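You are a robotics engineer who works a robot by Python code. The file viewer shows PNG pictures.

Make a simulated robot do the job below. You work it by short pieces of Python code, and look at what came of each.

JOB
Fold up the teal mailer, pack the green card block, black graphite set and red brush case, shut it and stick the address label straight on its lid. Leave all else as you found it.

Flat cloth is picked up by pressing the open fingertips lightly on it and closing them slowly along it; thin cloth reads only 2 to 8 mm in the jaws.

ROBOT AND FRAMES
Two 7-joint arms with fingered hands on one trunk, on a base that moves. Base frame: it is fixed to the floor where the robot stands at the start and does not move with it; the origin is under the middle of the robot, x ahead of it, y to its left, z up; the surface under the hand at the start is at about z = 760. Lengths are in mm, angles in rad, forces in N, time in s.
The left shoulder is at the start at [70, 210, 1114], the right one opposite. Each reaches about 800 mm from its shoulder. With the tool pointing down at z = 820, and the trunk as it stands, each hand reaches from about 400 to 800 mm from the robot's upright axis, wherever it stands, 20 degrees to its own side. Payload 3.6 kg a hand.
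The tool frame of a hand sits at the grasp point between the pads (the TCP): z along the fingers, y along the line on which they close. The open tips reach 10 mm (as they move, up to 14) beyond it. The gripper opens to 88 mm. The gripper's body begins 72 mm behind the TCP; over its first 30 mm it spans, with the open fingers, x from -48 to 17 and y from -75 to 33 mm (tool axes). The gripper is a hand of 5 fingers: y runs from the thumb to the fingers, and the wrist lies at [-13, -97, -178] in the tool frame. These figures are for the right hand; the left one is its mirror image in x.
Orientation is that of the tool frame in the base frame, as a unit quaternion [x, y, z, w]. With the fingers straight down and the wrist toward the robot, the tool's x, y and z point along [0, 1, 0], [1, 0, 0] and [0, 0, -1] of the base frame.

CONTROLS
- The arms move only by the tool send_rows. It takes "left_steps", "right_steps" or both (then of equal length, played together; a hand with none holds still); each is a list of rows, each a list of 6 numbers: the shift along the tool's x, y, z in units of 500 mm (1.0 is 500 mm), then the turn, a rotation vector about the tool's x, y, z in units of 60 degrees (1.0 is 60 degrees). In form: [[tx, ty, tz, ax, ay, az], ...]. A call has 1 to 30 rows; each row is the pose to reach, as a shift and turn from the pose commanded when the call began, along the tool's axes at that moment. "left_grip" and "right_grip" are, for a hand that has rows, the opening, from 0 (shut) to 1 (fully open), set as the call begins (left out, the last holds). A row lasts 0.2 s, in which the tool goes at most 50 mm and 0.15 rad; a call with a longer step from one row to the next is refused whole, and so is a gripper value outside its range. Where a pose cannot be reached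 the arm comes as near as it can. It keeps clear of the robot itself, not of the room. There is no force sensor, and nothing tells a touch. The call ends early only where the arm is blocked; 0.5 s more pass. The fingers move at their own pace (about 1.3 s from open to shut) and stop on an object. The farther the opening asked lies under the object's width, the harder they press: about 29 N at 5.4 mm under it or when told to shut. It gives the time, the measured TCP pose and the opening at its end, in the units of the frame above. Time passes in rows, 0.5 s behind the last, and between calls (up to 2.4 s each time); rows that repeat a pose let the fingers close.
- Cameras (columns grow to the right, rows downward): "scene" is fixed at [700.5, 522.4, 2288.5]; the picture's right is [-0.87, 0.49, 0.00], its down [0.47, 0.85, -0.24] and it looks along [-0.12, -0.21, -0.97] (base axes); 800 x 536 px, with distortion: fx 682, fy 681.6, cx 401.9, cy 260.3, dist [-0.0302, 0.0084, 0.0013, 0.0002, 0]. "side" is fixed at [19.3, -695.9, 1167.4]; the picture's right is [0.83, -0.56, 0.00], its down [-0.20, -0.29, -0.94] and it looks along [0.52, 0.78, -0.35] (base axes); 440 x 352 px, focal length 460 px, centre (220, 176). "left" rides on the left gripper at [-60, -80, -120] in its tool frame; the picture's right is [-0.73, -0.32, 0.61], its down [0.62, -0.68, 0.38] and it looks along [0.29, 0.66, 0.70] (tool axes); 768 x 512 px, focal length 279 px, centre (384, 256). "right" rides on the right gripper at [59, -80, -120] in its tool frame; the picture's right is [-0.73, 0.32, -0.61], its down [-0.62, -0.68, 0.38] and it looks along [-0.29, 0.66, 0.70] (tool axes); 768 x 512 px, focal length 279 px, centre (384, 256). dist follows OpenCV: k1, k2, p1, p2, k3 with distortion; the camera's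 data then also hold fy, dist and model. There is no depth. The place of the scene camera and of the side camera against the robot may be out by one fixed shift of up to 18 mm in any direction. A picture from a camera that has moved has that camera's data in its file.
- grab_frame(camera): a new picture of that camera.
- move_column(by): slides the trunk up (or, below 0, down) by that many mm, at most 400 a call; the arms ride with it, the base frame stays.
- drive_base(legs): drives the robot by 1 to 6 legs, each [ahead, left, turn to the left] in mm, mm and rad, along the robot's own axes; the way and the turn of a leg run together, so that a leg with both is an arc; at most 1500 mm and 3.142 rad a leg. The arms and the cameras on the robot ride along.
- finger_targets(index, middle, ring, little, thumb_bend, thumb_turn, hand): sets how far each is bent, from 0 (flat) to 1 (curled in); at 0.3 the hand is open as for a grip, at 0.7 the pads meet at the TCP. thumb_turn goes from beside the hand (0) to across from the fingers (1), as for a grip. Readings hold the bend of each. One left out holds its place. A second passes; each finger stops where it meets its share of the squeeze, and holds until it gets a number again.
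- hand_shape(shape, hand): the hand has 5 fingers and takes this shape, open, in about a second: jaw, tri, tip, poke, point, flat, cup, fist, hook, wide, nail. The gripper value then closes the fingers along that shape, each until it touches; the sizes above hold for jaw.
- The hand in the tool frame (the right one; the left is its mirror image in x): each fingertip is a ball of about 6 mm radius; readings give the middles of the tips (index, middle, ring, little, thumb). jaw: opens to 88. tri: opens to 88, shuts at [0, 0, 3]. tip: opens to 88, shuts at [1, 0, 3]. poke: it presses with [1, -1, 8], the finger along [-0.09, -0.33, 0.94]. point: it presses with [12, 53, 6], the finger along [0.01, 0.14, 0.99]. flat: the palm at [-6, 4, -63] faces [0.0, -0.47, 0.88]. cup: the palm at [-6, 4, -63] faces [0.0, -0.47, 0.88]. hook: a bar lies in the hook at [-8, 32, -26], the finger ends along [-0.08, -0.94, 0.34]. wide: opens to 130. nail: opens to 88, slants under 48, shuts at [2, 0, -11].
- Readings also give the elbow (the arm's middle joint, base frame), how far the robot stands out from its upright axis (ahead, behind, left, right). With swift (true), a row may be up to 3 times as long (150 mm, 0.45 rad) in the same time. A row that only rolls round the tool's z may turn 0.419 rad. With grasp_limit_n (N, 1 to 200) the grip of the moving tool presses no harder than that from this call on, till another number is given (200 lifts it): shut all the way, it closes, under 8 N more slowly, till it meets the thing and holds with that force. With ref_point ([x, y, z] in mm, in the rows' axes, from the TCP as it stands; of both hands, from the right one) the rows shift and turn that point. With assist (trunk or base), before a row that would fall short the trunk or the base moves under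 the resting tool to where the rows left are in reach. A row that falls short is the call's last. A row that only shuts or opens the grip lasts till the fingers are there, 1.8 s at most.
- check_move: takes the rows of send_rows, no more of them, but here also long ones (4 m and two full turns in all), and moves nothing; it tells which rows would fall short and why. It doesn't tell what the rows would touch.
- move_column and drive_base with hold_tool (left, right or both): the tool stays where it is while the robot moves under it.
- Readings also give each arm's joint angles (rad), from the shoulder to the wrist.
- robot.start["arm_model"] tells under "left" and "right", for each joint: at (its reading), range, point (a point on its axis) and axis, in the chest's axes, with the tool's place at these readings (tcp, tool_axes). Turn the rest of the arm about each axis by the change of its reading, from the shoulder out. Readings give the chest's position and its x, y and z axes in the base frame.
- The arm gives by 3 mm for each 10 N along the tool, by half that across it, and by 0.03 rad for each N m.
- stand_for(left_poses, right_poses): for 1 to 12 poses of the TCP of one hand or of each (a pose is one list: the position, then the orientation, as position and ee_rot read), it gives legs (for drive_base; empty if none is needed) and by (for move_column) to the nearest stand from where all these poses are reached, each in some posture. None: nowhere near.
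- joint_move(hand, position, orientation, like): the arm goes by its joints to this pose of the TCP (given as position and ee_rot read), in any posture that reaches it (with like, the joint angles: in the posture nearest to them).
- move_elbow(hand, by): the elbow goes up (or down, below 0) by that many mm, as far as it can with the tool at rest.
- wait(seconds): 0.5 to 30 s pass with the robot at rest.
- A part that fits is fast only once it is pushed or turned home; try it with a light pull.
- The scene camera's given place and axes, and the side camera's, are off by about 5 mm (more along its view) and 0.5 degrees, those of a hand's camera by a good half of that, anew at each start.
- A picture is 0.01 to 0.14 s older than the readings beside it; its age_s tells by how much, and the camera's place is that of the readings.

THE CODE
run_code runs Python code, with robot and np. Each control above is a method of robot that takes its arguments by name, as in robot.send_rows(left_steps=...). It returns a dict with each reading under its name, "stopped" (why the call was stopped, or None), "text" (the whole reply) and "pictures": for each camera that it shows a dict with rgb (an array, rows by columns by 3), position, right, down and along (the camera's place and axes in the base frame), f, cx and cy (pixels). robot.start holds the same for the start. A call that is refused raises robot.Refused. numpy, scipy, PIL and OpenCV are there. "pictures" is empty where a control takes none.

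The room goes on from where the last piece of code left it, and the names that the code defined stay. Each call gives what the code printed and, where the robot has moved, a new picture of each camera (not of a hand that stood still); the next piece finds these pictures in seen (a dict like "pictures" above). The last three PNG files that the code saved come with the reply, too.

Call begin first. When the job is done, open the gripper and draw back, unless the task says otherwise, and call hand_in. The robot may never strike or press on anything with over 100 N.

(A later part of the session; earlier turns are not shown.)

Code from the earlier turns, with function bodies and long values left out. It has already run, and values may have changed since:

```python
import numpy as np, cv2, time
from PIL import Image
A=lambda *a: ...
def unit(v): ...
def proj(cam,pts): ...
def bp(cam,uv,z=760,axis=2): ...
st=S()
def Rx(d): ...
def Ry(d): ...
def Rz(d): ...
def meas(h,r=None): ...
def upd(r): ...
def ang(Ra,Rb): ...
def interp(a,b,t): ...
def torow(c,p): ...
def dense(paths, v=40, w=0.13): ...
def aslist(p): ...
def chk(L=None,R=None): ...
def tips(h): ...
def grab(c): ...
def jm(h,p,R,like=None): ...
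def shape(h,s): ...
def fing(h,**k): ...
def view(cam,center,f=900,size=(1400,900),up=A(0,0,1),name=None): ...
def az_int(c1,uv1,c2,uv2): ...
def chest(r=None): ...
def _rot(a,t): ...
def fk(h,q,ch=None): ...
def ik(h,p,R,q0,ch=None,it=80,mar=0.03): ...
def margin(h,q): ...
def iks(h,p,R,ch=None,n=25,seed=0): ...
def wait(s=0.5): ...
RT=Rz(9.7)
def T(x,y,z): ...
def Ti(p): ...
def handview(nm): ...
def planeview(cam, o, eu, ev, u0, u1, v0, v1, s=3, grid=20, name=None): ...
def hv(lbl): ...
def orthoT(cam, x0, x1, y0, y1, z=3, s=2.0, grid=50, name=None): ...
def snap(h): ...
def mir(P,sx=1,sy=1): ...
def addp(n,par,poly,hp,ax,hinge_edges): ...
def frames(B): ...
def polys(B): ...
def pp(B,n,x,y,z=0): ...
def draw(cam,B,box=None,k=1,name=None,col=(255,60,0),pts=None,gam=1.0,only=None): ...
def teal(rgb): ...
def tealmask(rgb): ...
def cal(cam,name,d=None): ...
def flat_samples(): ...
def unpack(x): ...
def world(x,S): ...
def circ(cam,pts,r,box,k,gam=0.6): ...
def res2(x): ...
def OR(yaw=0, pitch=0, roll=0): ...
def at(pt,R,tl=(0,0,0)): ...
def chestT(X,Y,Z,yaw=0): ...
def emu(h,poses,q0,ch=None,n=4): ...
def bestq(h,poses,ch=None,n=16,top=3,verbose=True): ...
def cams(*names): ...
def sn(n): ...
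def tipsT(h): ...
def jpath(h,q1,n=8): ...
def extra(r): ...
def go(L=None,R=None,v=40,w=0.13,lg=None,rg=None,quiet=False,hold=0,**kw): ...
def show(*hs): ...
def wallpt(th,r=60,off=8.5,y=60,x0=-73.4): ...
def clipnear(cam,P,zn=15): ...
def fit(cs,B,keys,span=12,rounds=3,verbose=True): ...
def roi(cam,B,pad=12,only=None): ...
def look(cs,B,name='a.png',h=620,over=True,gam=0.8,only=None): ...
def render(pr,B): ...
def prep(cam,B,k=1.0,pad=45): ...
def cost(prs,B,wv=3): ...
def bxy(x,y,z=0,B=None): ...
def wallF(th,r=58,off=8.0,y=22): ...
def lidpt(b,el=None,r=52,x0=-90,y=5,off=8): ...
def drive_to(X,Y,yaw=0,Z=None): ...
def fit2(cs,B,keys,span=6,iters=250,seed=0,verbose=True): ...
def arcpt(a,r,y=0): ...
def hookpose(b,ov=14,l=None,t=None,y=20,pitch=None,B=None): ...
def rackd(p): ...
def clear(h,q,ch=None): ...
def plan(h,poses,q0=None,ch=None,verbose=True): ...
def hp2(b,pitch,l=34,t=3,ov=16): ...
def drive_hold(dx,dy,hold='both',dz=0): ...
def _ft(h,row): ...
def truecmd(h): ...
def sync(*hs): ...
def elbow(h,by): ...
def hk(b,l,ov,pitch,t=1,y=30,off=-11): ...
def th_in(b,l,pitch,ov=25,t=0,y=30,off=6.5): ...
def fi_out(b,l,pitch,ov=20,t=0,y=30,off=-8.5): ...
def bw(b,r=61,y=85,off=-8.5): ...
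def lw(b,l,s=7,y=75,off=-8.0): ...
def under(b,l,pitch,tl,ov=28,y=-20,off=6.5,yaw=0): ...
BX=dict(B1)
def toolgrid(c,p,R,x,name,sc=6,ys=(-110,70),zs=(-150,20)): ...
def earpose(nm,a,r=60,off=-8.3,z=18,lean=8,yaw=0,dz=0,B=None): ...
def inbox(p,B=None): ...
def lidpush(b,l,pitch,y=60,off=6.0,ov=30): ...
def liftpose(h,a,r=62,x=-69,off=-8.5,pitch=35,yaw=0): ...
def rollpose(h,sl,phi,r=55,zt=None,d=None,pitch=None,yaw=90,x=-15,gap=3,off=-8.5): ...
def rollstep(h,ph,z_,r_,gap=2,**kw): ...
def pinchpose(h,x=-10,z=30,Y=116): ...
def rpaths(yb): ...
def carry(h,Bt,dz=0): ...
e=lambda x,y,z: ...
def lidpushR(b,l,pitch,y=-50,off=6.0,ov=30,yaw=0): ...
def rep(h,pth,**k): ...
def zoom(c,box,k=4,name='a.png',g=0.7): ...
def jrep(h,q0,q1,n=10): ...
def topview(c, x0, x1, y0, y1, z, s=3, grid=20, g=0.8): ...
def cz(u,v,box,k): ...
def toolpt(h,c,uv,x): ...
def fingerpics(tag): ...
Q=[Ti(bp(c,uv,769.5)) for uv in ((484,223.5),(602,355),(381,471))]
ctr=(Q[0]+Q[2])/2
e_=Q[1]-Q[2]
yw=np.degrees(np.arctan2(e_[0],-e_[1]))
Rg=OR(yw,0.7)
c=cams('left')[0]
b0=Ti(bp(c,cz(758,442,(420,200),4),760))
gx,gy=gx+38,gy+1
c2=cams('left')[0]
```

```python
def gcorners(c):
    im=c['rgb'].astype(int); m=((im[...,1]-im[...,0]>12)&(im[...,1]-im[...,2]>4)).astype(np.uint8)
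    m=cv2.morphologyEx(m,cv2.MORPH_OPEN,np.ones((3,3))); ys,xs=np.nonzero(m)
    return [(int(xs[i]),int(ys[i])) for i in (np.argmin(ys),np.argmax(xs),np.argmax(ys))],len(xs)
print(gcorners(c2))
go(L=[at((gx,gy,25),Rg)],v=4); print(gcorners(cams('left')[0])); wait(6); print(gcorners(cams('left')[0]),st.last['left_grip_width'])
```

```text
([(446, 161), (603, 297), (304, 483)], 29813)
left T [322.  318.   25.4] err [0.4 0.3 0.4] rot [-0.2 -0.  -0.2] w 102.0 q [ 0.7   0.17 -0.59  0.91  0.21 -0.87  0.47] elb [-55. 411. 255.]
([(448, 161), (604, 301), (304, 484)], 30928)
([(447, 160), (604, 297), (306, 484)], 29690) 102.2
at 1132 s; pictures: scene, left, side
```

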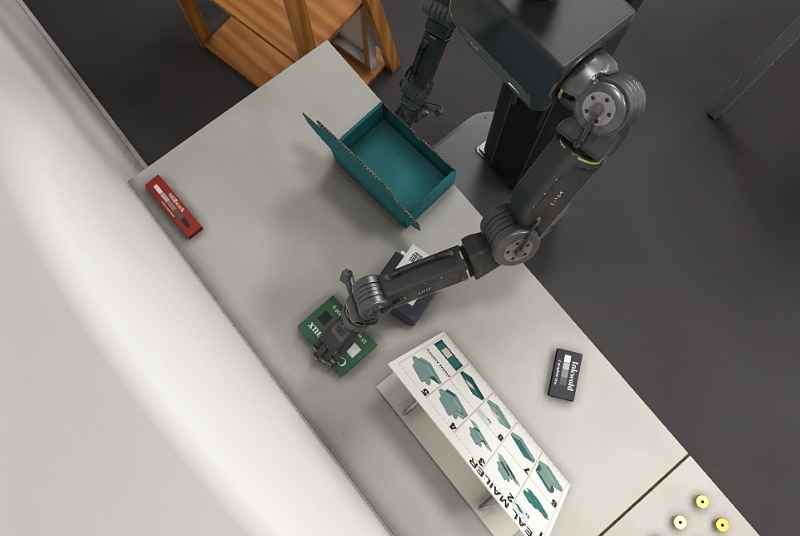

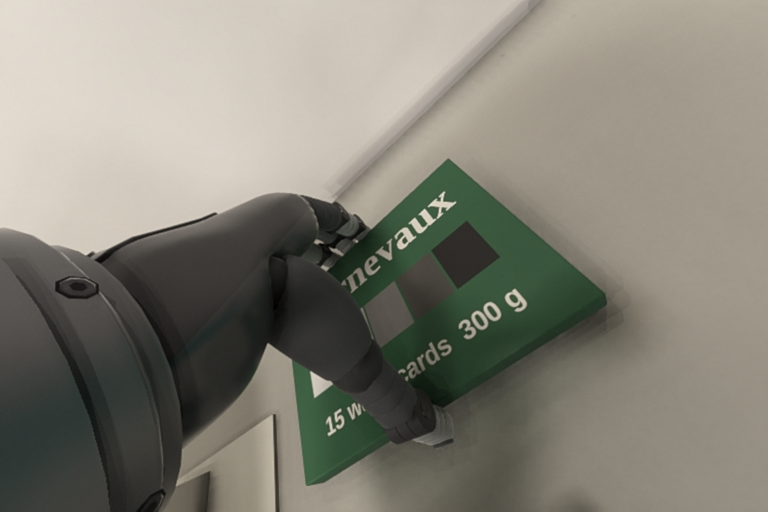

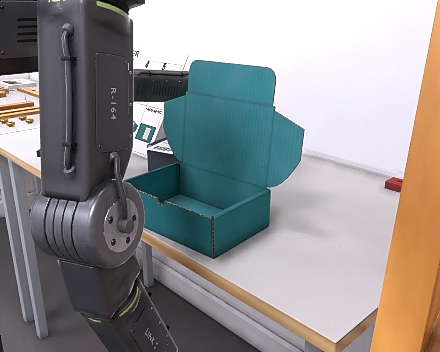

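```python
lp=[at((322,318,112),Rg),at((290,352,115),OR(2,3)),at((175,355,115),OR(2,3))]
rep('left',lp); go(L=lp,v=14); print(gcorners(cams('left')[0]))
drive_hold(0,0,'left',85); sync()
drive_to(-535,155); print(gcorners(cams('left')[0]))
cs=cams('side','scene','left'); B1=fit2(cs,BX,['x','y','th','b','l'],span=2,iters=200); look(cs,B1)
```

```text
left err 0.1/0.0 margins [1.43 0.61 1.99 0.58 2.6  0.09 2.37] rack 999 end q [ 0.28  0.52 -0.48  1.93  0.21 -1.32  0.64] elb [-173.  514.  218.]
  q5 [0.2, 0.2, 0.3, 0.2, 0.2] q6 [-1.0, -1.1, -1.2, -1.3, -1.3]
left T [176.2 356.2 115.3] err [1.2 1.2 0.3] rot [-0.1 -0.2  0.2] w 101.8 q [ 0.28  0.54 -0.5   1.94  0.21 -1.33  0.66] elb [-168.  519.  219.]
([(448, 162), (607, 305), (175, 511)], 34383)
[]
chest [-339.  162.  555.] rack 212
left T [175.1 355.  115.4] err [ 0.1 -0.   0.4] rot [-0.1 -0.   0.2] w 102.2 q [ 0.21  0.49 -0.55  1.73  0.11 -1.08  0.68] elb [-190.  507.  289.]
right T [-226.6  -73.1 -221.3] err [ 1.   0.3 85. ] rot [-0.  -0.1  0. ] w 82.0 q [-0.31  0.19 -0.31  0.76  0.01 -0.2   0.3 ] elb [-334.  -97.  257.]
[]
chest [-531.21  154.82  555.7 ] 0.2694656352763243
left T [-17.6 347.9 115.5] err [-0.1 -0.1  0.3] rot [0.  0.1 0. ] w 102.0 q [ 0.21  0.49 -0.55  1.73  0.11 -1.08  0.68] elb [-382.  499.  292.]
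right T [-421.1  -80.  -221.1] err [-1.1  0.3  0.2] rot [-0.1  0.   0.1] w 82.0 q [-0.31  0.19 -0.31  0.77  0.01 -0.2   0.3 ] elb [-525. -103.  262.]
([(373, 22), (767, 120), (304, 484)], 34793)
{'x': -22.5, 'y': 90.0, 'th': 4.8, 'b': 87.5, 'l': -3.3} 3513
at 1145 s; pictures: scene, right, left, side, a.png
```

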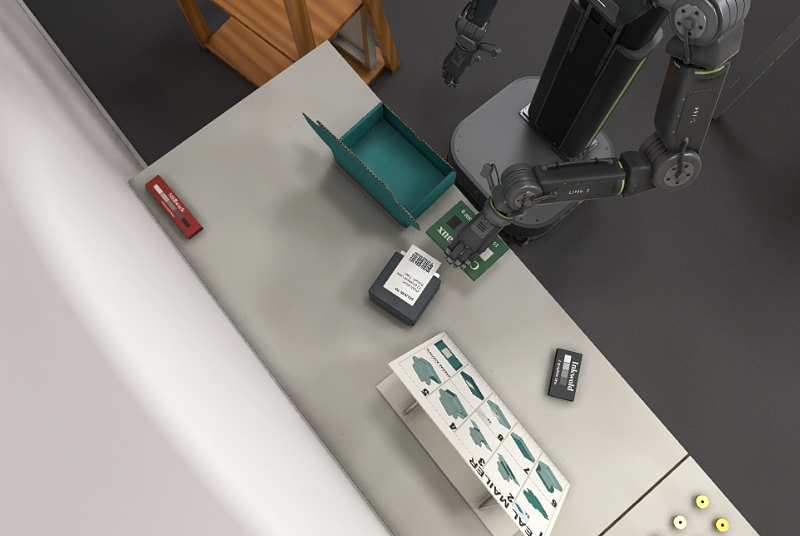

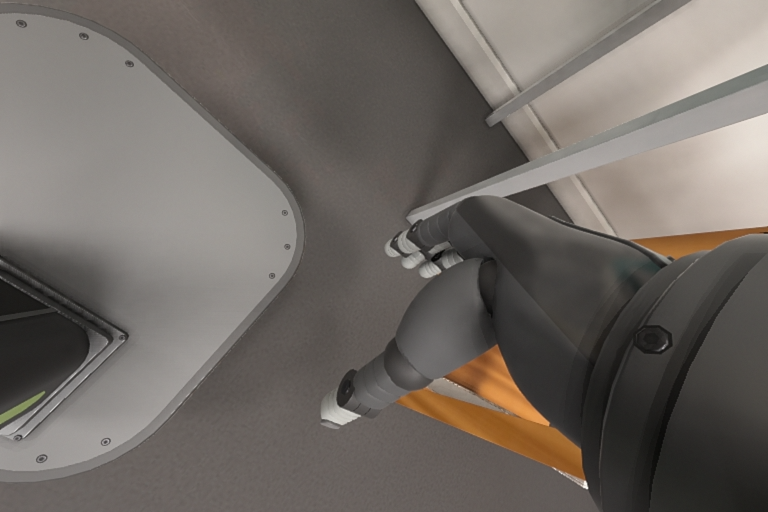

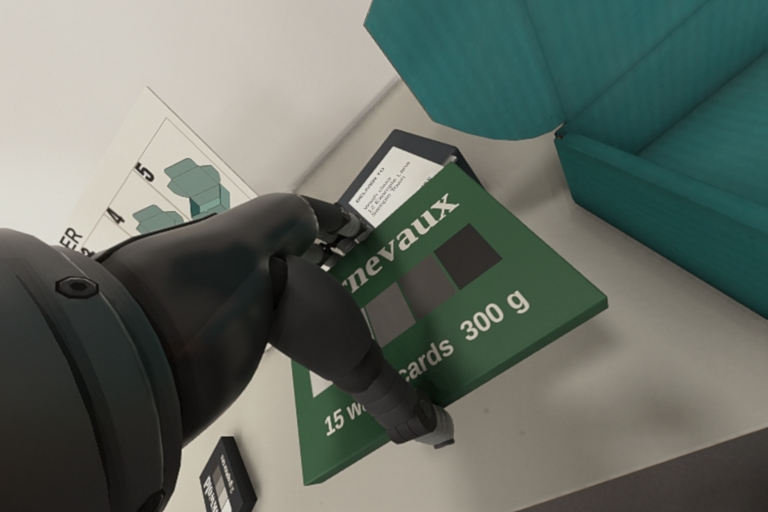

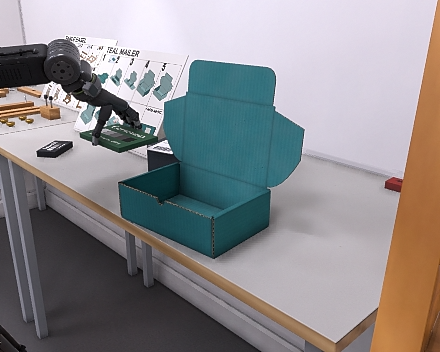

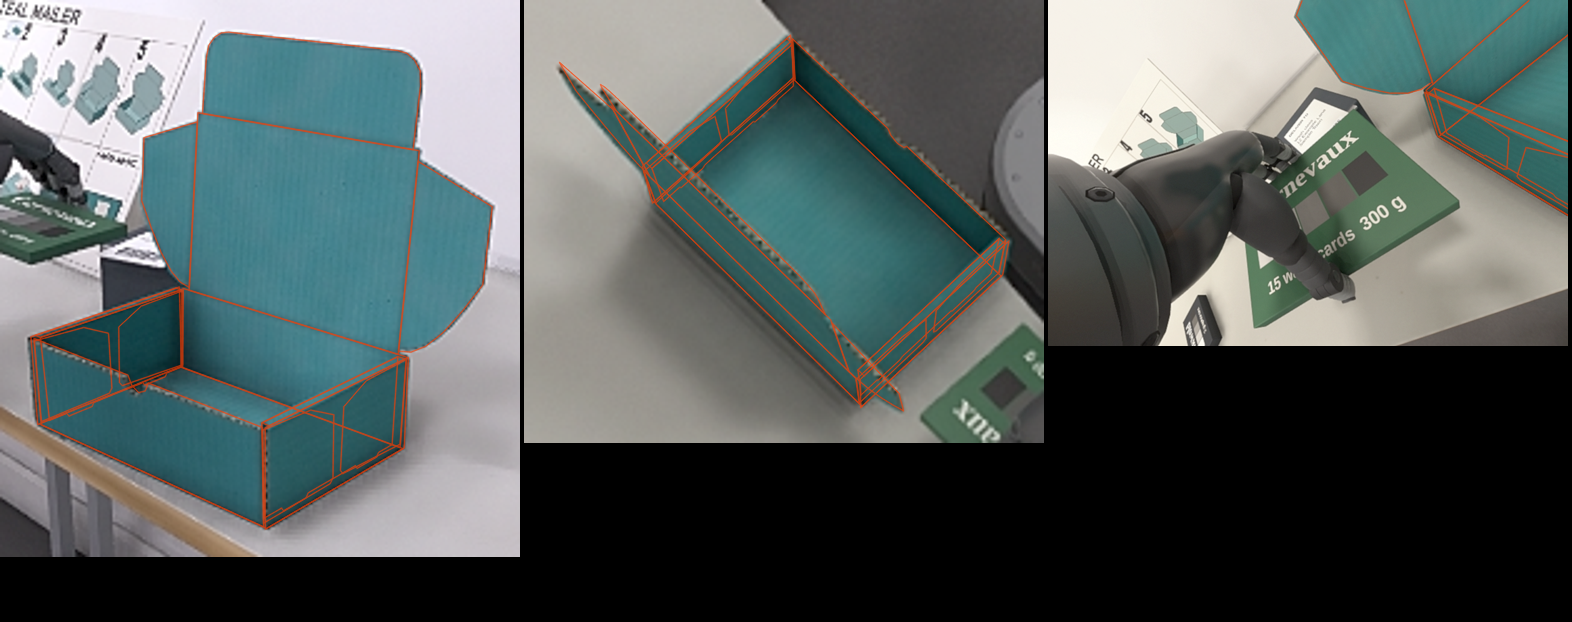

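```python
BX.update({'x':-22.5,'y':90.3,'th':4.9,'b':87,'l':-2.8})
Rb=OR(BX['th'],0.7)
lp=[at(bxy(-12,200,108),OR(3,3)),at(bxy(-8,60,105),OR(4,2)),at(bxy(0,-2,100),Rb)]
rep('left',lp+[at(bxy(1,-2,7),Rb)])
go(L=lp,v=16)
cs=cams('side','scene','left'); look(cs,BX)
```

```text
left err 0.0/0.0 margins [1.3  0.17 1.75 0.72 2.42 0.16 1.84] rack 999 end q [ 0.45 -0.23 -0.82  0.78 -0.44 -0.89  1.16] elb [-319.  274.  300.]
  q5 [-0.1, -0.1, -0.2, -0.3, -0.3, -0.4, -0.4] q6 [-1.2, -1.2, -1.2, -1.3, -1.2, -1.1, -0.9]
left T [-23.5  87.8 102.8] err [-1.2 -0.5  2.8] rot [-0.1 -0.1  0.1] w 102.0 q [ 0.49 -0.07 -0.97  1.27 -0.22 -1.27  1.1 ] elb [-307.  321.  294.]
at 1151 s; pictures: scene, left, side, a.png
```

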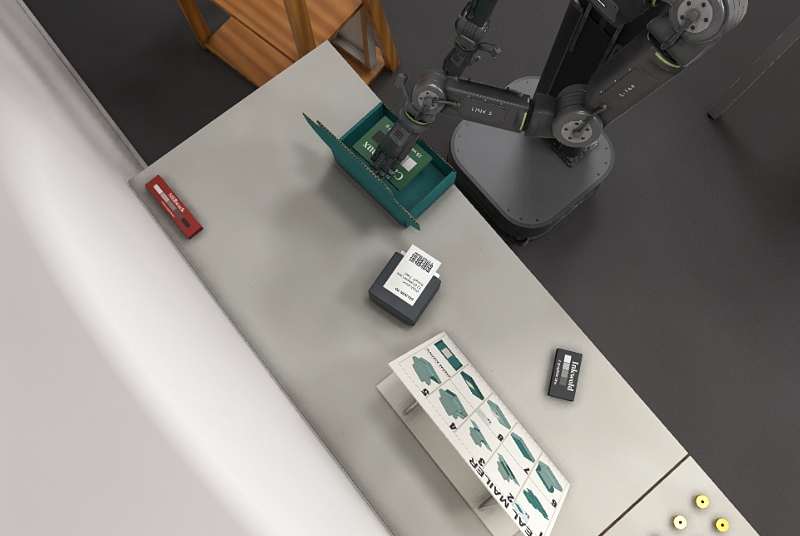

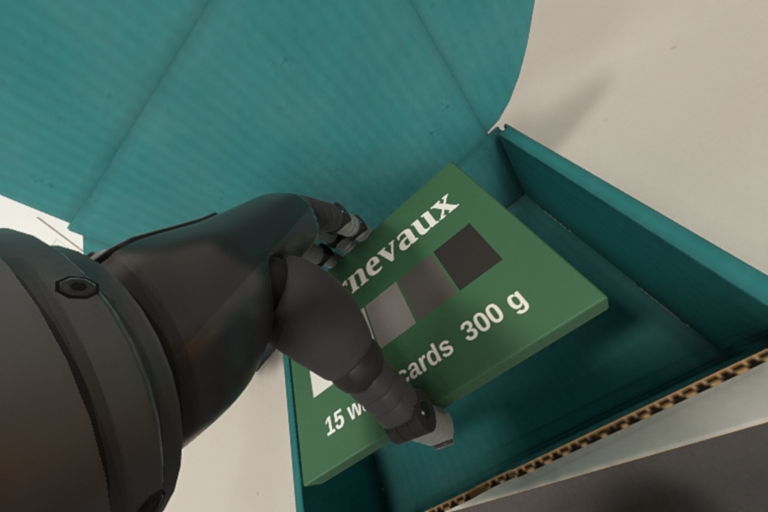

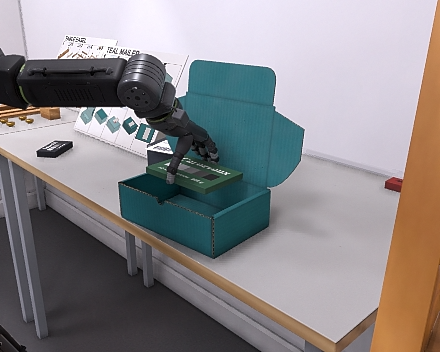

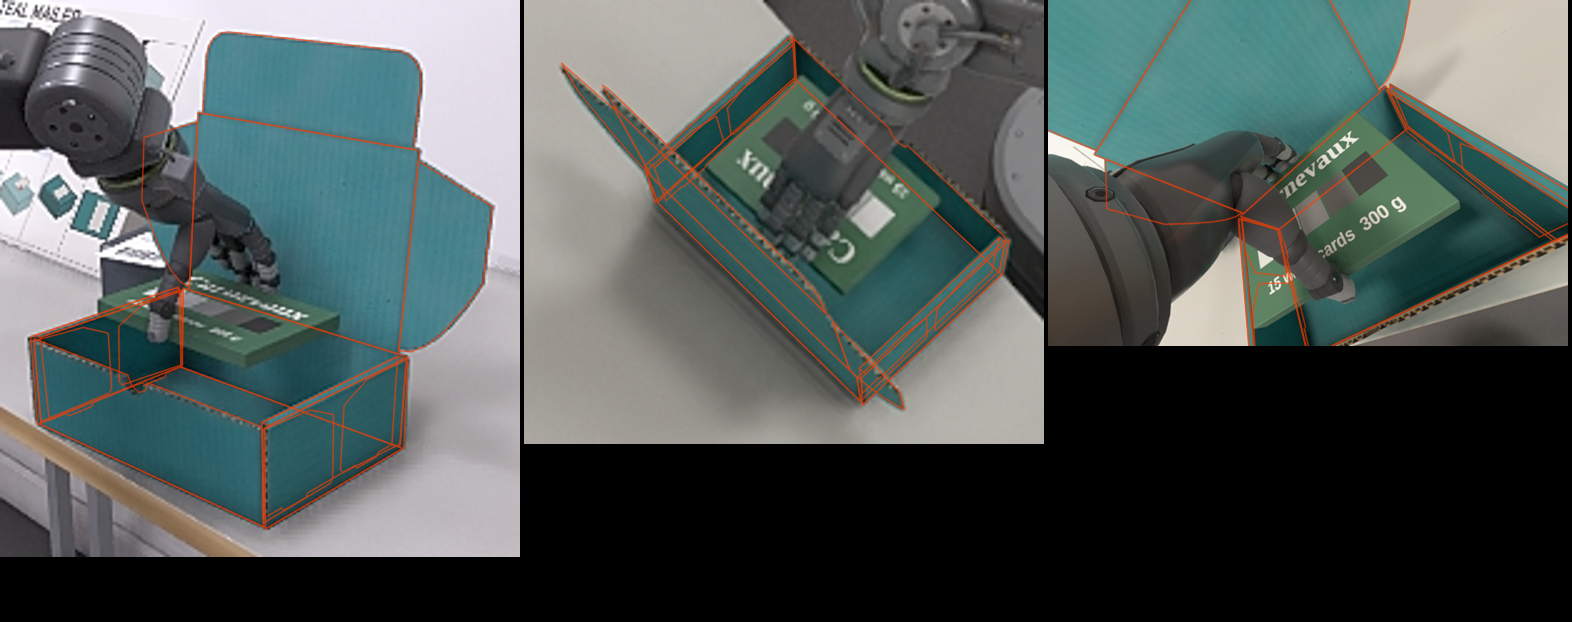

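```python
go(L=[at(bxy(2,-2,25),Rb)],v=12,quiet=True); go(L=[at(bxy(2,-2,6),Rb)],v=4)
go(lg=0.87,hold=3,quiet=True); print([np.round(inbox(t_),1).tolist() for t_ in tips('left')])
go(L=[at(bxy(2,-2,25),Rb)],v=6,quiet=True); go(L=[at(bxy(-2,0,105),OR(BX['th'],3))],v=18,lg=0.7)
cs=cams('side','scene','left'); B1=fit2(cs,BX,['x','y','th','b','l'],span=2,iters=200); look(cs,B1)
```

```text
left T [-21.1  87.3   7.7] err [-0.8 -1.2  1.7] rot [-0.2 -0.4  0. ] w 101.5 q [ 0.67 -0.12 -1.41  0.79 -0.02 -0.96  1.49] elb [-275.  303.  322.]
[[62.7, -8.0, 13.5], [62.3, 6.5, 12.2], [63.8, 20.1, 17.3], [59.9, 33.3, 32.0], [-61.4, -2.8, 11.9]]
left T [-24.   89.6 104.3] err [ 0.5 -0.5 -0.7] rot [-0.2  0.4 -0.1] w 75.9 q [ 0.77  0.06 -1.41  1.3   0.08 -1.3   1.45] elb [-245.  359.  338.]
{'x': -22.3, 'y': 90.4, 'th': 5.0, 'b': 88.4, 'l': -5.0} 4216
at 1162 s; pictures: scene, left, side, a.png
```

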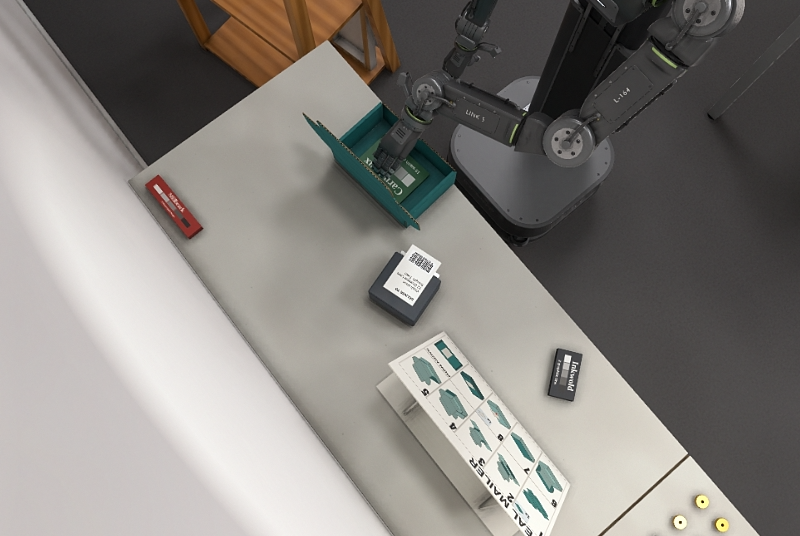

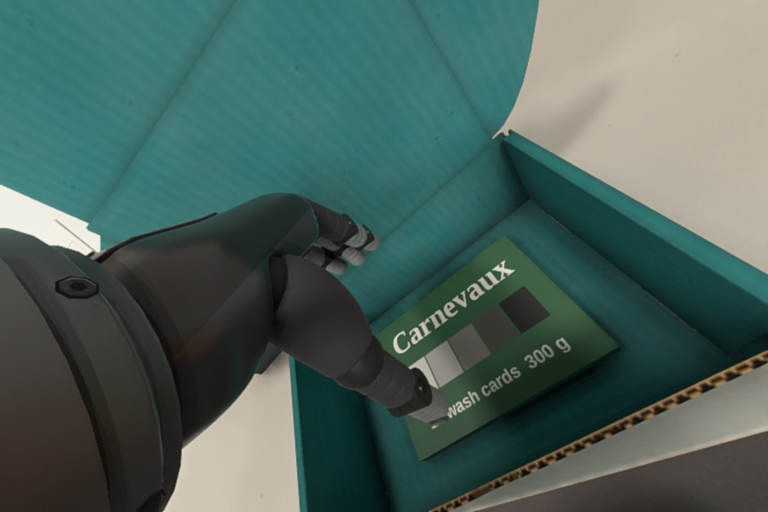

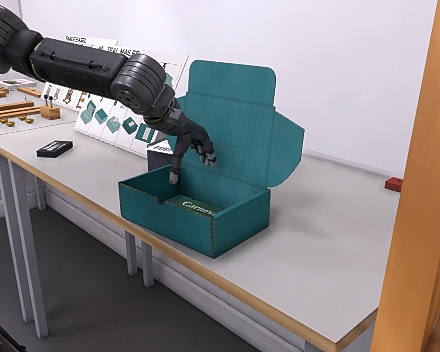

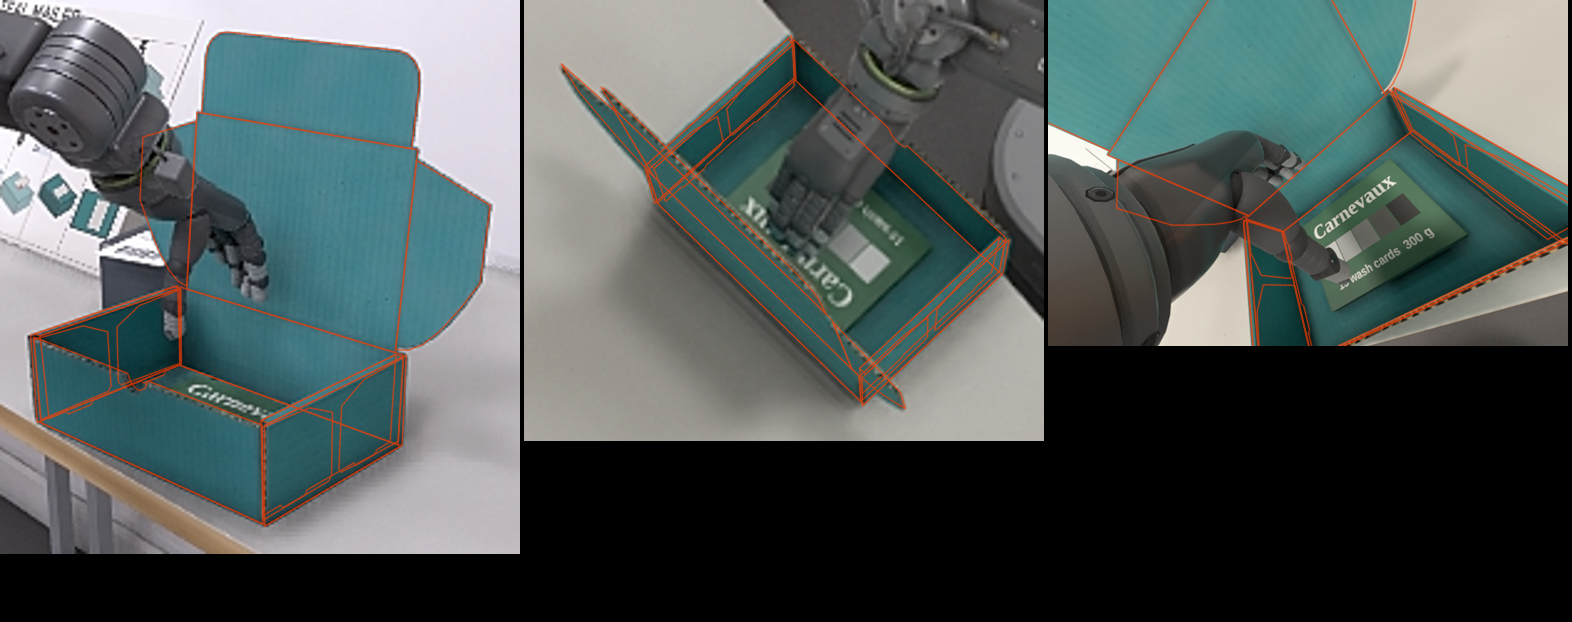

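```python
print('leg foot',Ti(bp(cs[1],(712,117),0)),'base corners',Ti(bp(cs[1],(612,172),250)),Ti(bp(cs[1],(520,238),250)))
c=cs[2]
for uv in ((503,236),(620,346),(421,459)): print(inbox(bp(c,uv,774)))
Rk=OR(-54,0)
for cx,cy in ((-500,400),(-500,450)):
    plan('left',[at((-60,560,120),OR(-20,0)),at((-9,692,80),Rk),at((-9,692,10),Rk)],ch=chestT(cx,cy,556),q0=np.array([.3,.5,-.9,1.7,0,-1.1,.9]))
```

```text
leg foot [-1223.17   418.66  -760.  ] base corners [-670.36  366.9  -510.  ] [-301.73  344.1  -510.  ]
[ 57.37 -73.26  14.  ]
[-47.62 -77.49  14.  ]
[-49.66  69.18  14.  ]
left err 0.0/0.0 margins [1.45 1.15 1.41 0.57 0.99 0.46 1.71] rack 999 end q [ 0.56  0.75 -1.09  0.99  1.87 -0.62 -1.3 ] elb [-291.  800.  360.]
left err 0.0/0.0 margins [1.48 1.06 1.36 0.59 1.14 0.36 1.93] rack 999 end q [ 0.59  0.72 -1.17  1.1   1.72 -0.54 -1.07] elb [-286.  842.  357.]
at 1162 s; pictures: none, as the robot has not moved
```

```python
lp=[at(bxy(-30,100,120),OR(0,3)),at((-80,330,130),OR(-10,3))]; rep('left',lp); go(L=lp,v=30,quiet=True)
shape('left','jaw')
drive_to(-505,460)
lp=[at((-15,690,90),OR(-54,0))]; rep('left',lp+[at((-9,692,10),Rk)]); go(L=lp,v=25)
c=cams('left')[0]; s2=cams('scene')[0]
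Image.fromarray(np.hstack([topview(c,-100,80,610,790,20,s=4)])).save('a.png')
```

```text
left err 0.0/0.0 margins [1.88 0.65 1.13 0.54 2.67 0.09 1.57] rack 999 end q [ 0.73  0.93 -1.44  1.97  0.19 -0.94  1.26] elb [-325.  595.  405.]
  q5 [0.1, 0.1, 0.1, 0.2, 0.2] q6 [-1.3, -1.3, -1.2, -1.1, -0.9]
[]
chest [-506.96  455.73  556.5 ] 0.785127650894065
left T [-54.6 631.  132.7] err [0.5 0.  0.7] rot [-0.1  0.1  0.1] w 82.5 q [ 0.75  0.93 -1.46  1.98  0.19 -0.95  1.28] elb [-299.  894.  407.]
right T [-393.3  218.9 -222. ] err [-0.2 -0.8 -0.9] rot [ 0.1  0.1 -0.1] w 82.0 q [-0.31  0.19 -0.31  0.76  0.01 -0.2   0.3 ] elb [-499.  196.  259.]
left err 0.0/0.0 margins [1.47 0.96 0.   0.61 1.75 0.66 1.9 ] rack 999 end q [ 1.21  0.55 -2.47  1.06  0.66  0.31  0.82] elb [-198.  814.  441.]
  q5 [0.3, 0.4, 0.7, 1.1, 0.7, 0.7, 0.7] q6 [-0.8, -0.6, -0.4, -0.2, 0.2, 0.2, 0.3]
left T [-13.1 688.3  89.3] err [ 1.9 -1.7 -0.7] rot [-0.  -0.  -0.1] w 82.5 q [ 1.49  0.72 -2.51  1.45  0.45  0.15  1.  ] elb [-201.  856.  509.]
at 1173 s; pictures: scene, right, left, side, a.png
```

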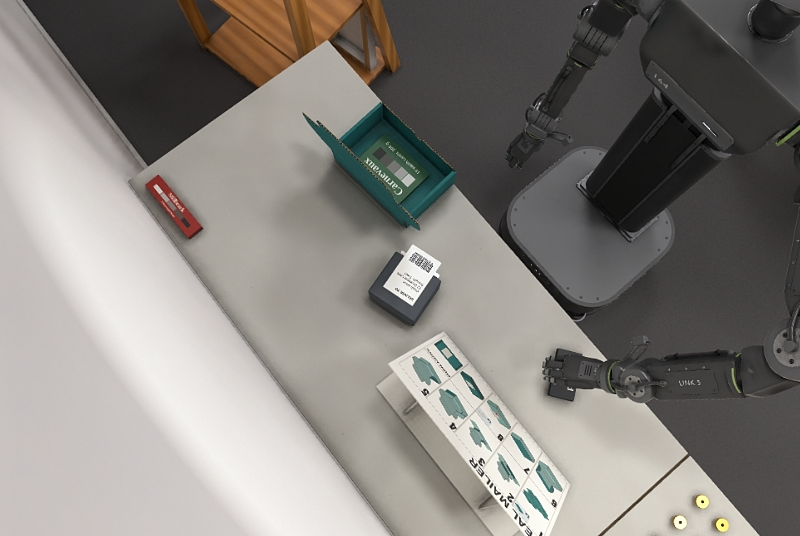

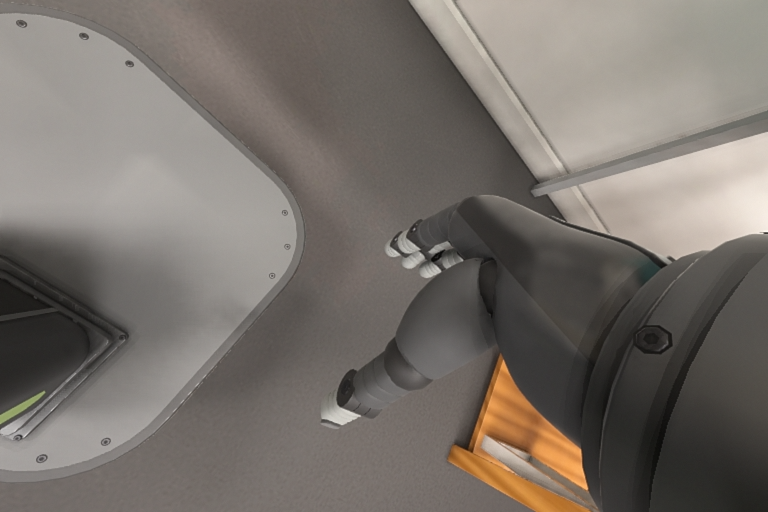

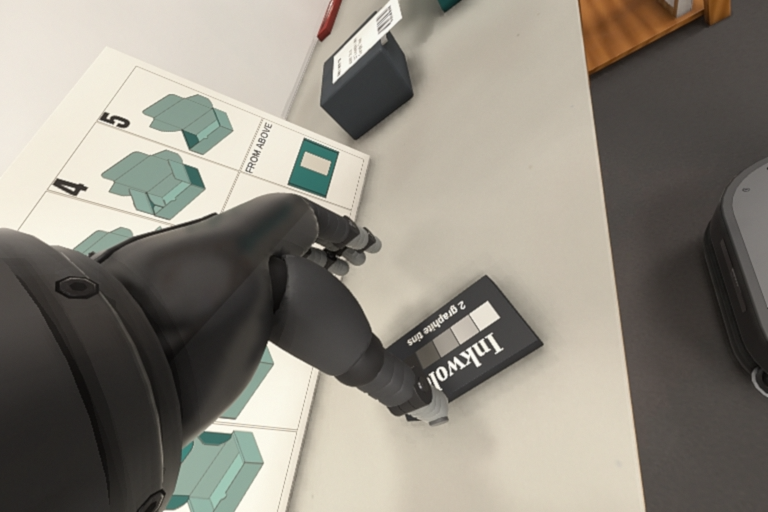

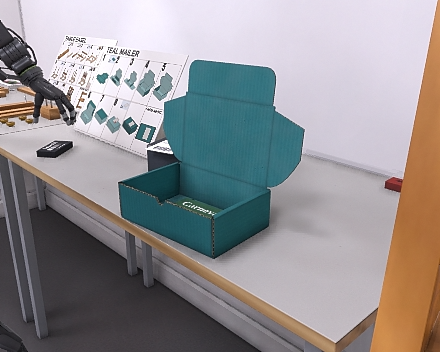

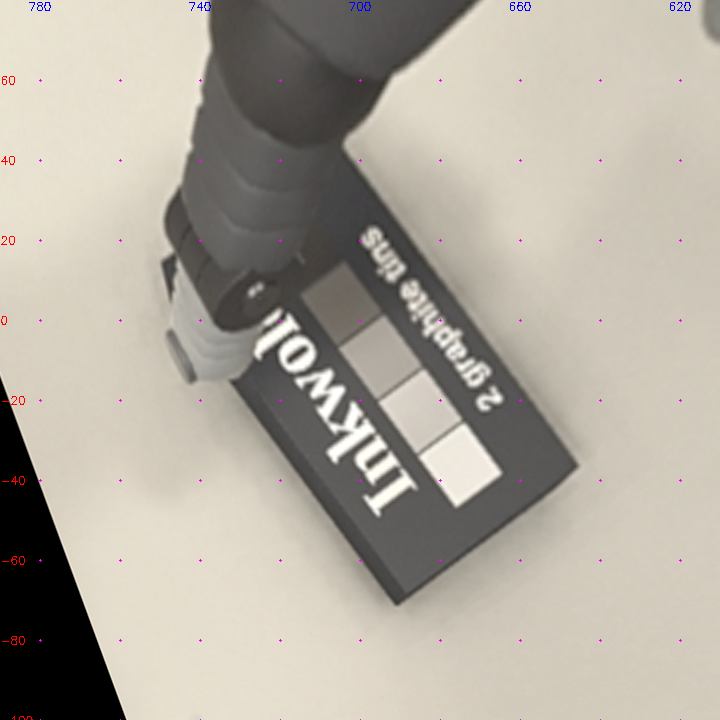

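```python
o_=T(131.2,452.8,2); ev=unit(T(280.7,454.4,266.5)-o_); eu=RT@unit(A(0.0,1,0))
def rectify(c,o,eu,ev,u0,u1,v0,v1,s):
    U,V=np.meshgrid(np.arange(u1,u0,-1/s),np.arange(v1,v0,-1/s)); Pw=o+U[...,None]*eu+V[...,None]*ev
    uv=proj(c,Pw.reshape(-1,3)).reshape(*U.shape,2).astype(np.float32); return cv2.remap(c['rgb'],uv[...,0],uv[...,1],cv2.INTER_CUBIC)
Image.fromarray(rectify(c,o_,eu,ev,-10,140,0,170,6)).save('a.png')
elbow('left',-140); sync()
Rk=OR(-54,0); kx,ky=-10.5-3*.81,697-3*.59
lp=[at((kx,ky,50),Rk),at((kx,ky,10),Rk)]; rep('left',lp)
go(L=lp,v=14,lg=0.85); print(tipsT('left'))
```

```text
['left hand out of reach, approached as far as the arm can: row 1']
left T [-14.1 689.6  87.7] err [ 0.9 -0.3 -2.2] rot [-0.   0.1 -0. ] w 82.5 q [ 0.84  0.91 -1.44  1.44 -1.54  0.5   2.47] elb [-283.  894.  419.]
left err 0.0/0.0 margins [1.84 1.12 1.16 1.04 1.47 0.94 0.76] rack 999 end q [ 0.69  0.72 -1.34  1.07 -1.28  0.48  2.03] elb [-280.  848.  368.]
  q5 [-1.4, -1.3] q6 [0.5, 0.5]
left T [-13.7 695.    9.9] err [-0.8 -0.2 -0.1] rot [-0.1  0.1 -0. ] w 73.2 q [ 0.68  0.73 -1.33  1.1  -1.31  0.47  2.06] elb [-277.  851.  368.]
[[  7.13 657.51   5.56]
 [ 18.43 665.1    7.22]
 [ 31.53 672.76   8.69]
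 [ 41.83 680.26  23.45]
 [-40.14 730.95   7.45]]
at 1180 s; pictures: scene, left, side, a.png
```

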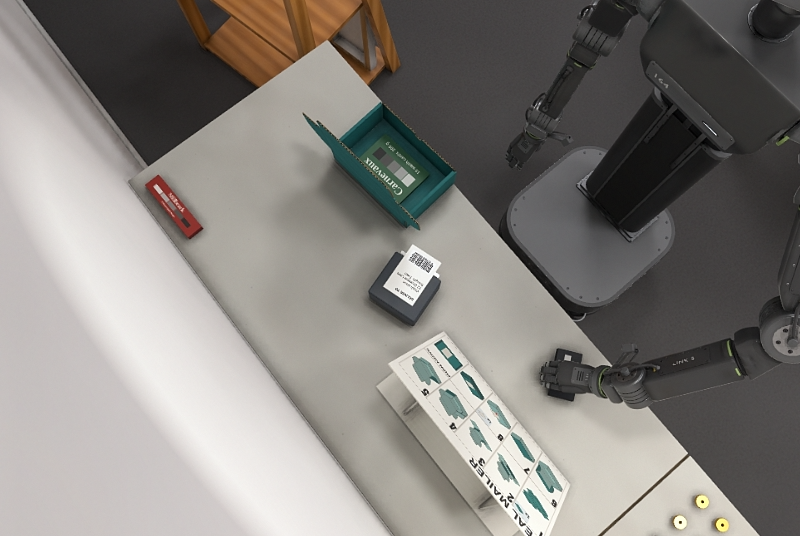

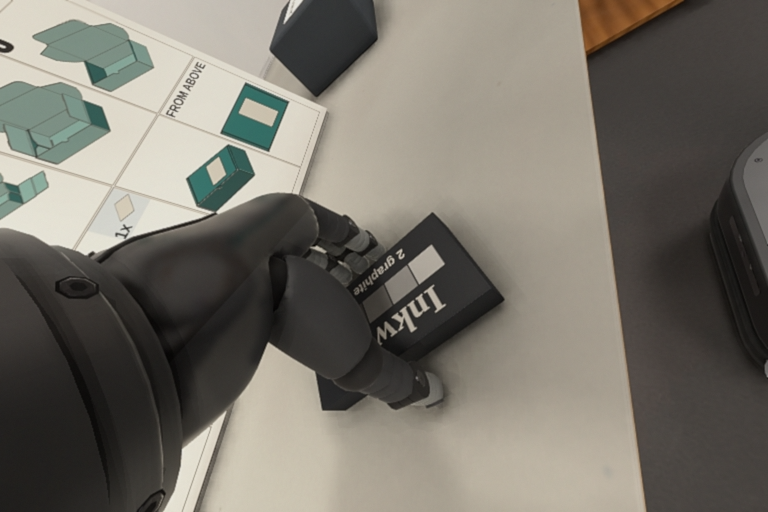

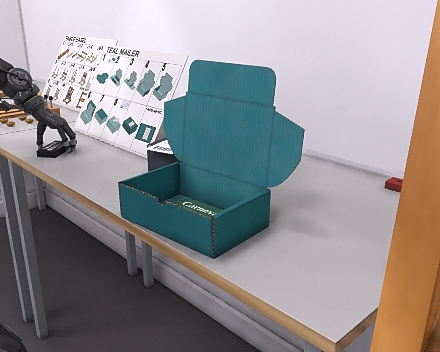

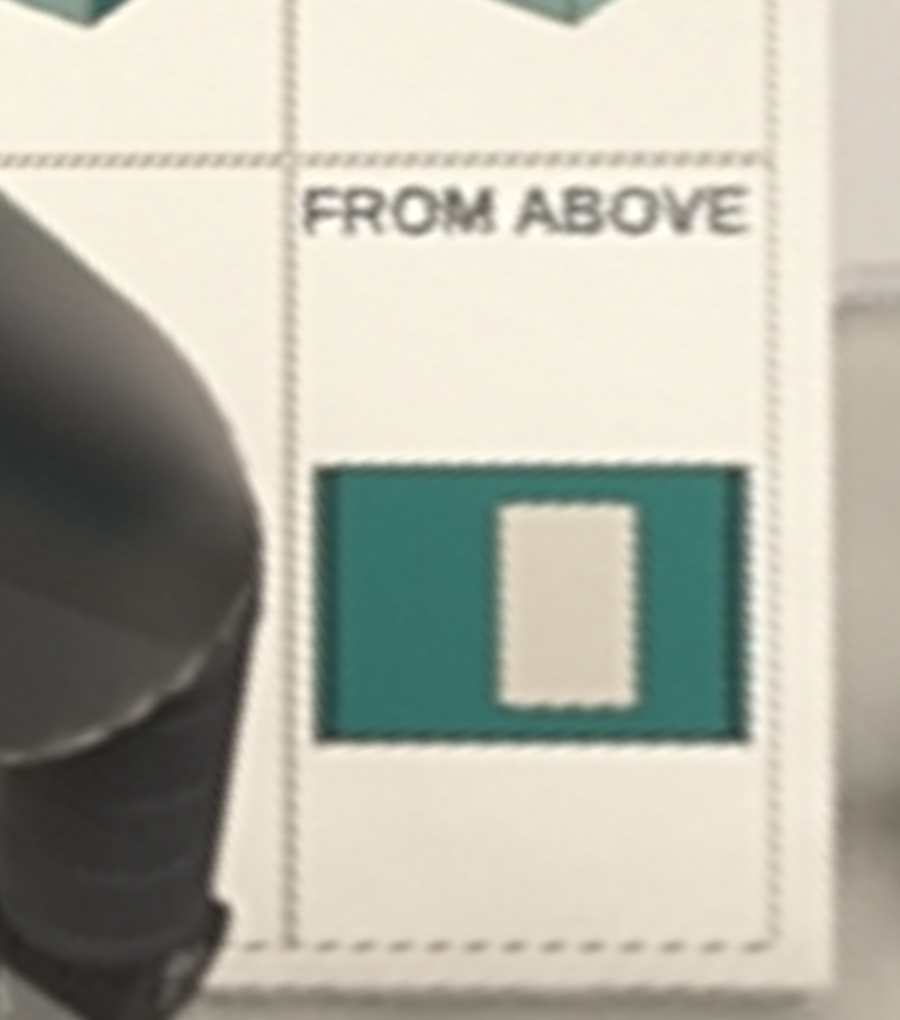

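```python
c=cams('left')[0]
Image.fromarray(rectify(c,o_,eu,ev,-10,260,0,300,4)).save('a.png')
go(L=[at((kx,ky,11),Rk)],v=5,quiet=True)
go(lg=0.3,hold=6,grasp_limit_n=18); print(st.last['left_fingertips'])
go(L=[at((kx,ky,30),Rk)],v=6,quiet=True); go(L=[at((kx-20,ky-10,115),Rk)],v=15); print(st.last['left_fingertips'])
```

```text
left T [-13.6 694.6  11. ] err [-0.6 -0.6  0. ] rot [ 0.1  0.1 -0.2] w 46.4 q [ 0.68  0.73 -1.34  1.11 -1.31  0.47  2.07] elb [-282.  851.  369.]
[[-4.4, 30.0, 2.7], [8.3, 31.2, 2.5], [22.4, 31.7, -0.5], [35.9, 28.0, -9.9], [-1.1, -31.2, 3.2]]
left T [-32.6 685.2 111.3] err [ 0.3 -0.  -3.7] rot [ 0.1 -0.1 -0.2] w 45.3 q [ 0.86  0.99 -1.47  1.6  -1.66  0.49  2.63] elb [-296.  906.  434.]
[[-4.4, 30.0, 2.7], [8.3, 31.2, 2.5], [23.5, 30.8, 1.8], [35.7, 27.0, -10.4], [0.0, -31.3, 2.0]]
at 1188 s; pictures: scene, left, side, a.png
```

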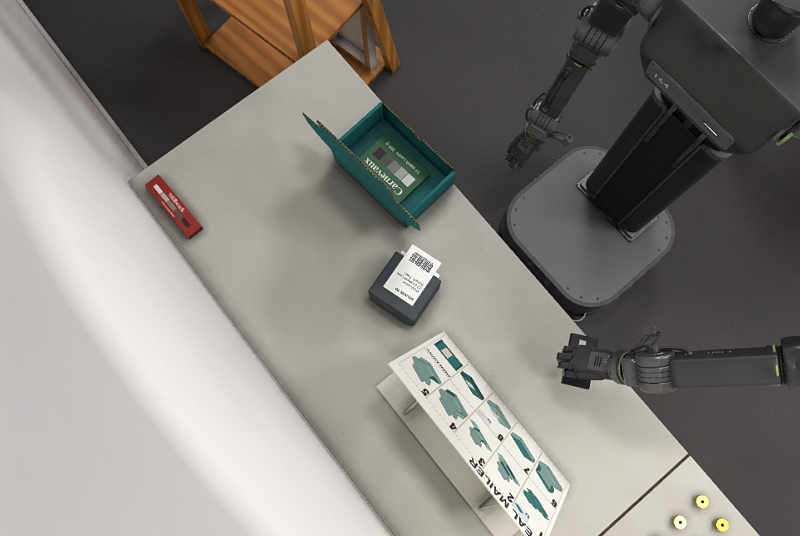

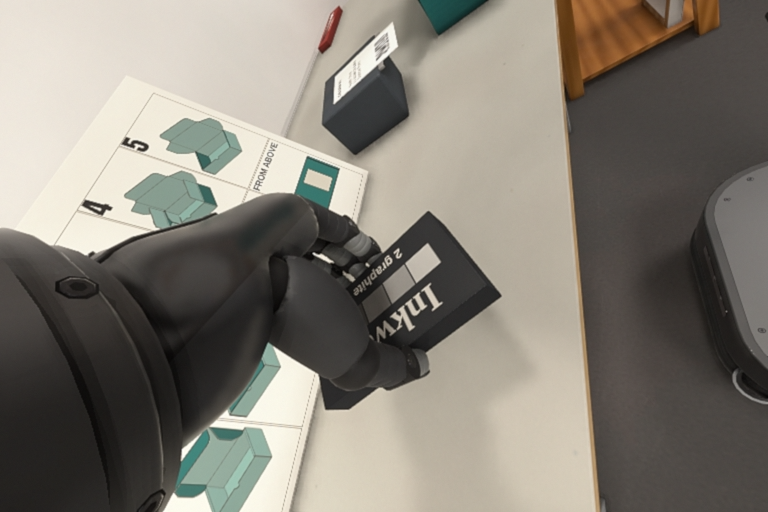

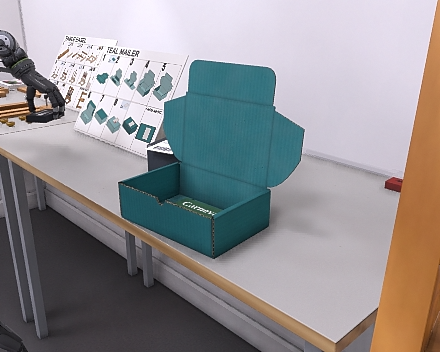

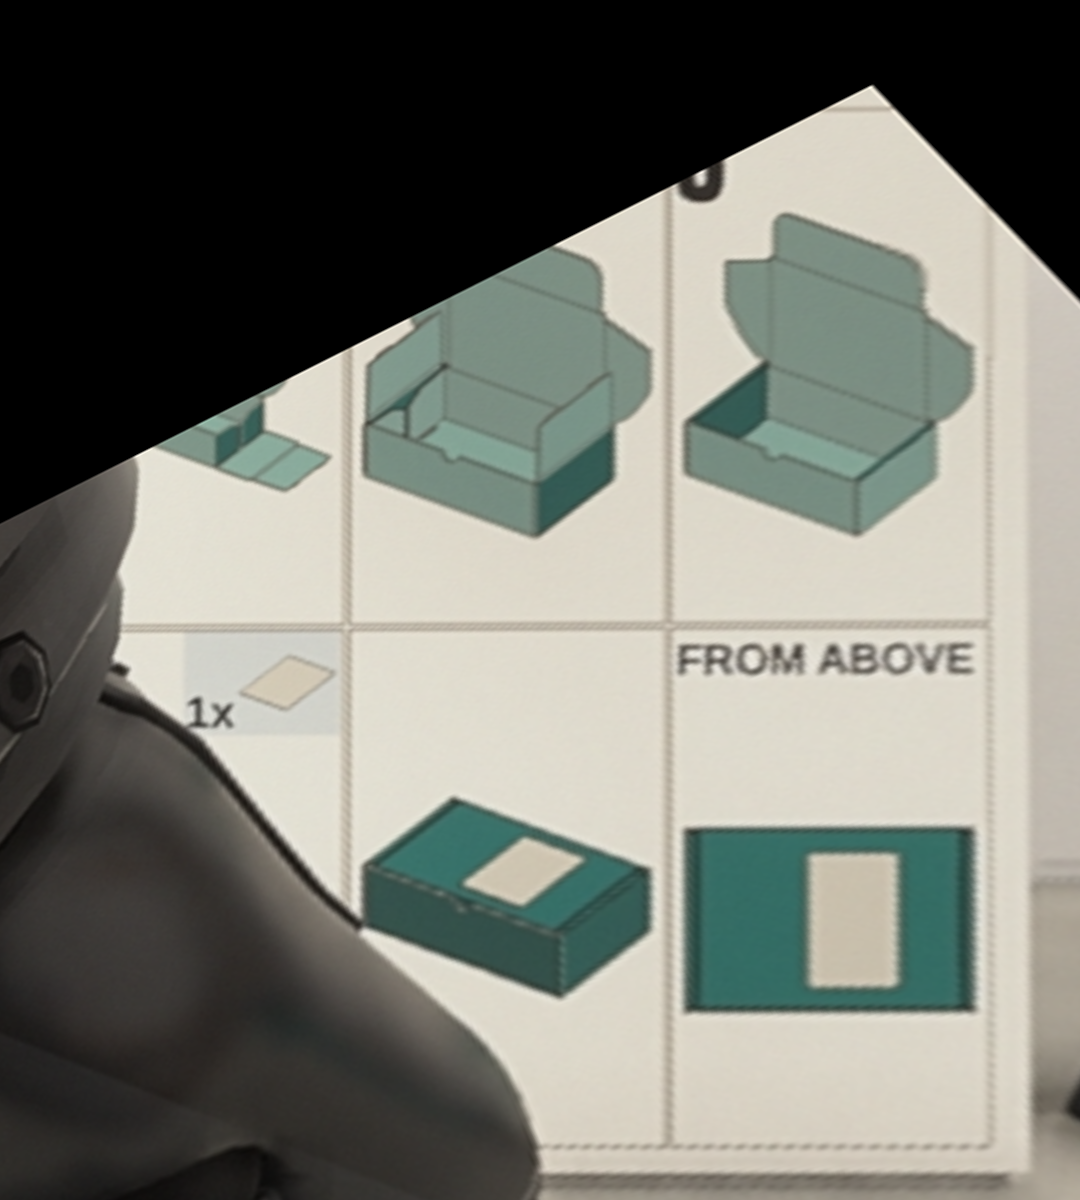

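```python
for nm_,lp in {'a':[at((-60,670,115),OR(-30,0)),at((-70,660,115),OR(5,0))],'b':[at((-60,670,115),OR(-45,15)),at((-70,660,115),OR(-20,15)),at((-70,660,115),OR(5,3))]}.items():
    print(nm_); rep('left',lp); print(chk(L=lp))
```

```text
a
left err 26.6/9.8 margins [0.99 0.44 1.68 0.57 0.   0.25 0.  ] rack 999 end q [-0.17  0.04  0.15  1.94 -2.86  1.13  3.  ] elb [-464.  681.  250.]
  q5 [-2.1, -2.5, -2.7, -2.9, -2.9, -2.9] q6 [0.7, 1.0, 1.1, 1.2, 1.2, 1.1]
every row is in reach
left fingertips at the last pose, as now bent (base frame): [[331.0, 553.0, 872.0], [328.0, 566.0, 872.0], [324.0, 580.0, 874.0], [317.0, 591.0, 885.0], [270.0, 542.0, 872.0]]
b
left err 25.6/9.4 margins [0.91 0.43 1.11 0.55 0.   0.36 0.  ] rack 999 end q [-0.2   0.03  0.15  1.95 -2.86  1.06  3.  ] elb [-474.  679.  251.]
  q5 [-1.7, -1.9, -2.4, -2.7, -2.8, -2.9, -2.9] q6 [0.3, 0.1, 0.5, 0.7, 0.9, 1.0, 1.1]
every row is in reach
left fingertips at the last pose, as now bent (base frame): [[331.0, 553.0, 874.0], [328.0, 566.0, 874.0], [324.0, 580.0, 876.0], [316.0, 591.0, 886.0], [270.0, 542.0, 870.0]]
at 1191 s; pictures: scene, side
```

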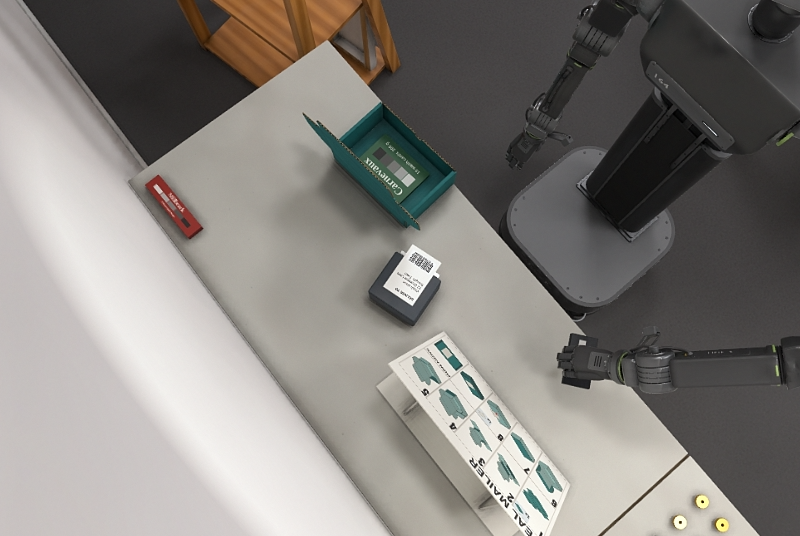

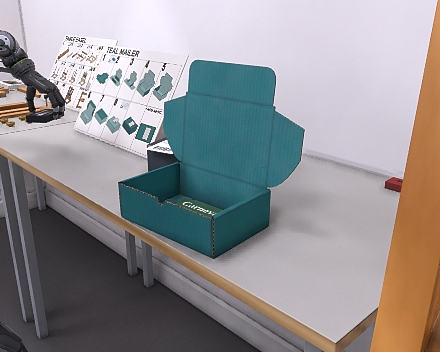

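```python
go(L=[at((-60,670,115),OR(-30,0)),at((-70,660,115),OR(5,0))],v=20,w=0.07)
elbow('left',-150); sync(); print(st.last['left_joint angles'])
```

```text
left T [-70.9 659.2 114.7] err [-0.9 -0.8 -0.3] rot [ 0.   0.  -0.2] w 45.4 q [ 1.18  0.89 -2.04  1.99  0.2  -1.05  1.81] elb [-249.  891.  461.]
left T [-71.3 660.2 114.6] err [-1.7  0.4 -0.4] rot [ 0.2  0.2 -0.2] w 44.9 q [ 0.11  0.71 -0.68  1.98  0.1  -1.16  0.95] elb [-392.  850.  315.]
[0.112, 0.709, -0.677, 1.977, 0.099, -1.164, 0.948]
at 1201 s; pictures: scene, left, side
```

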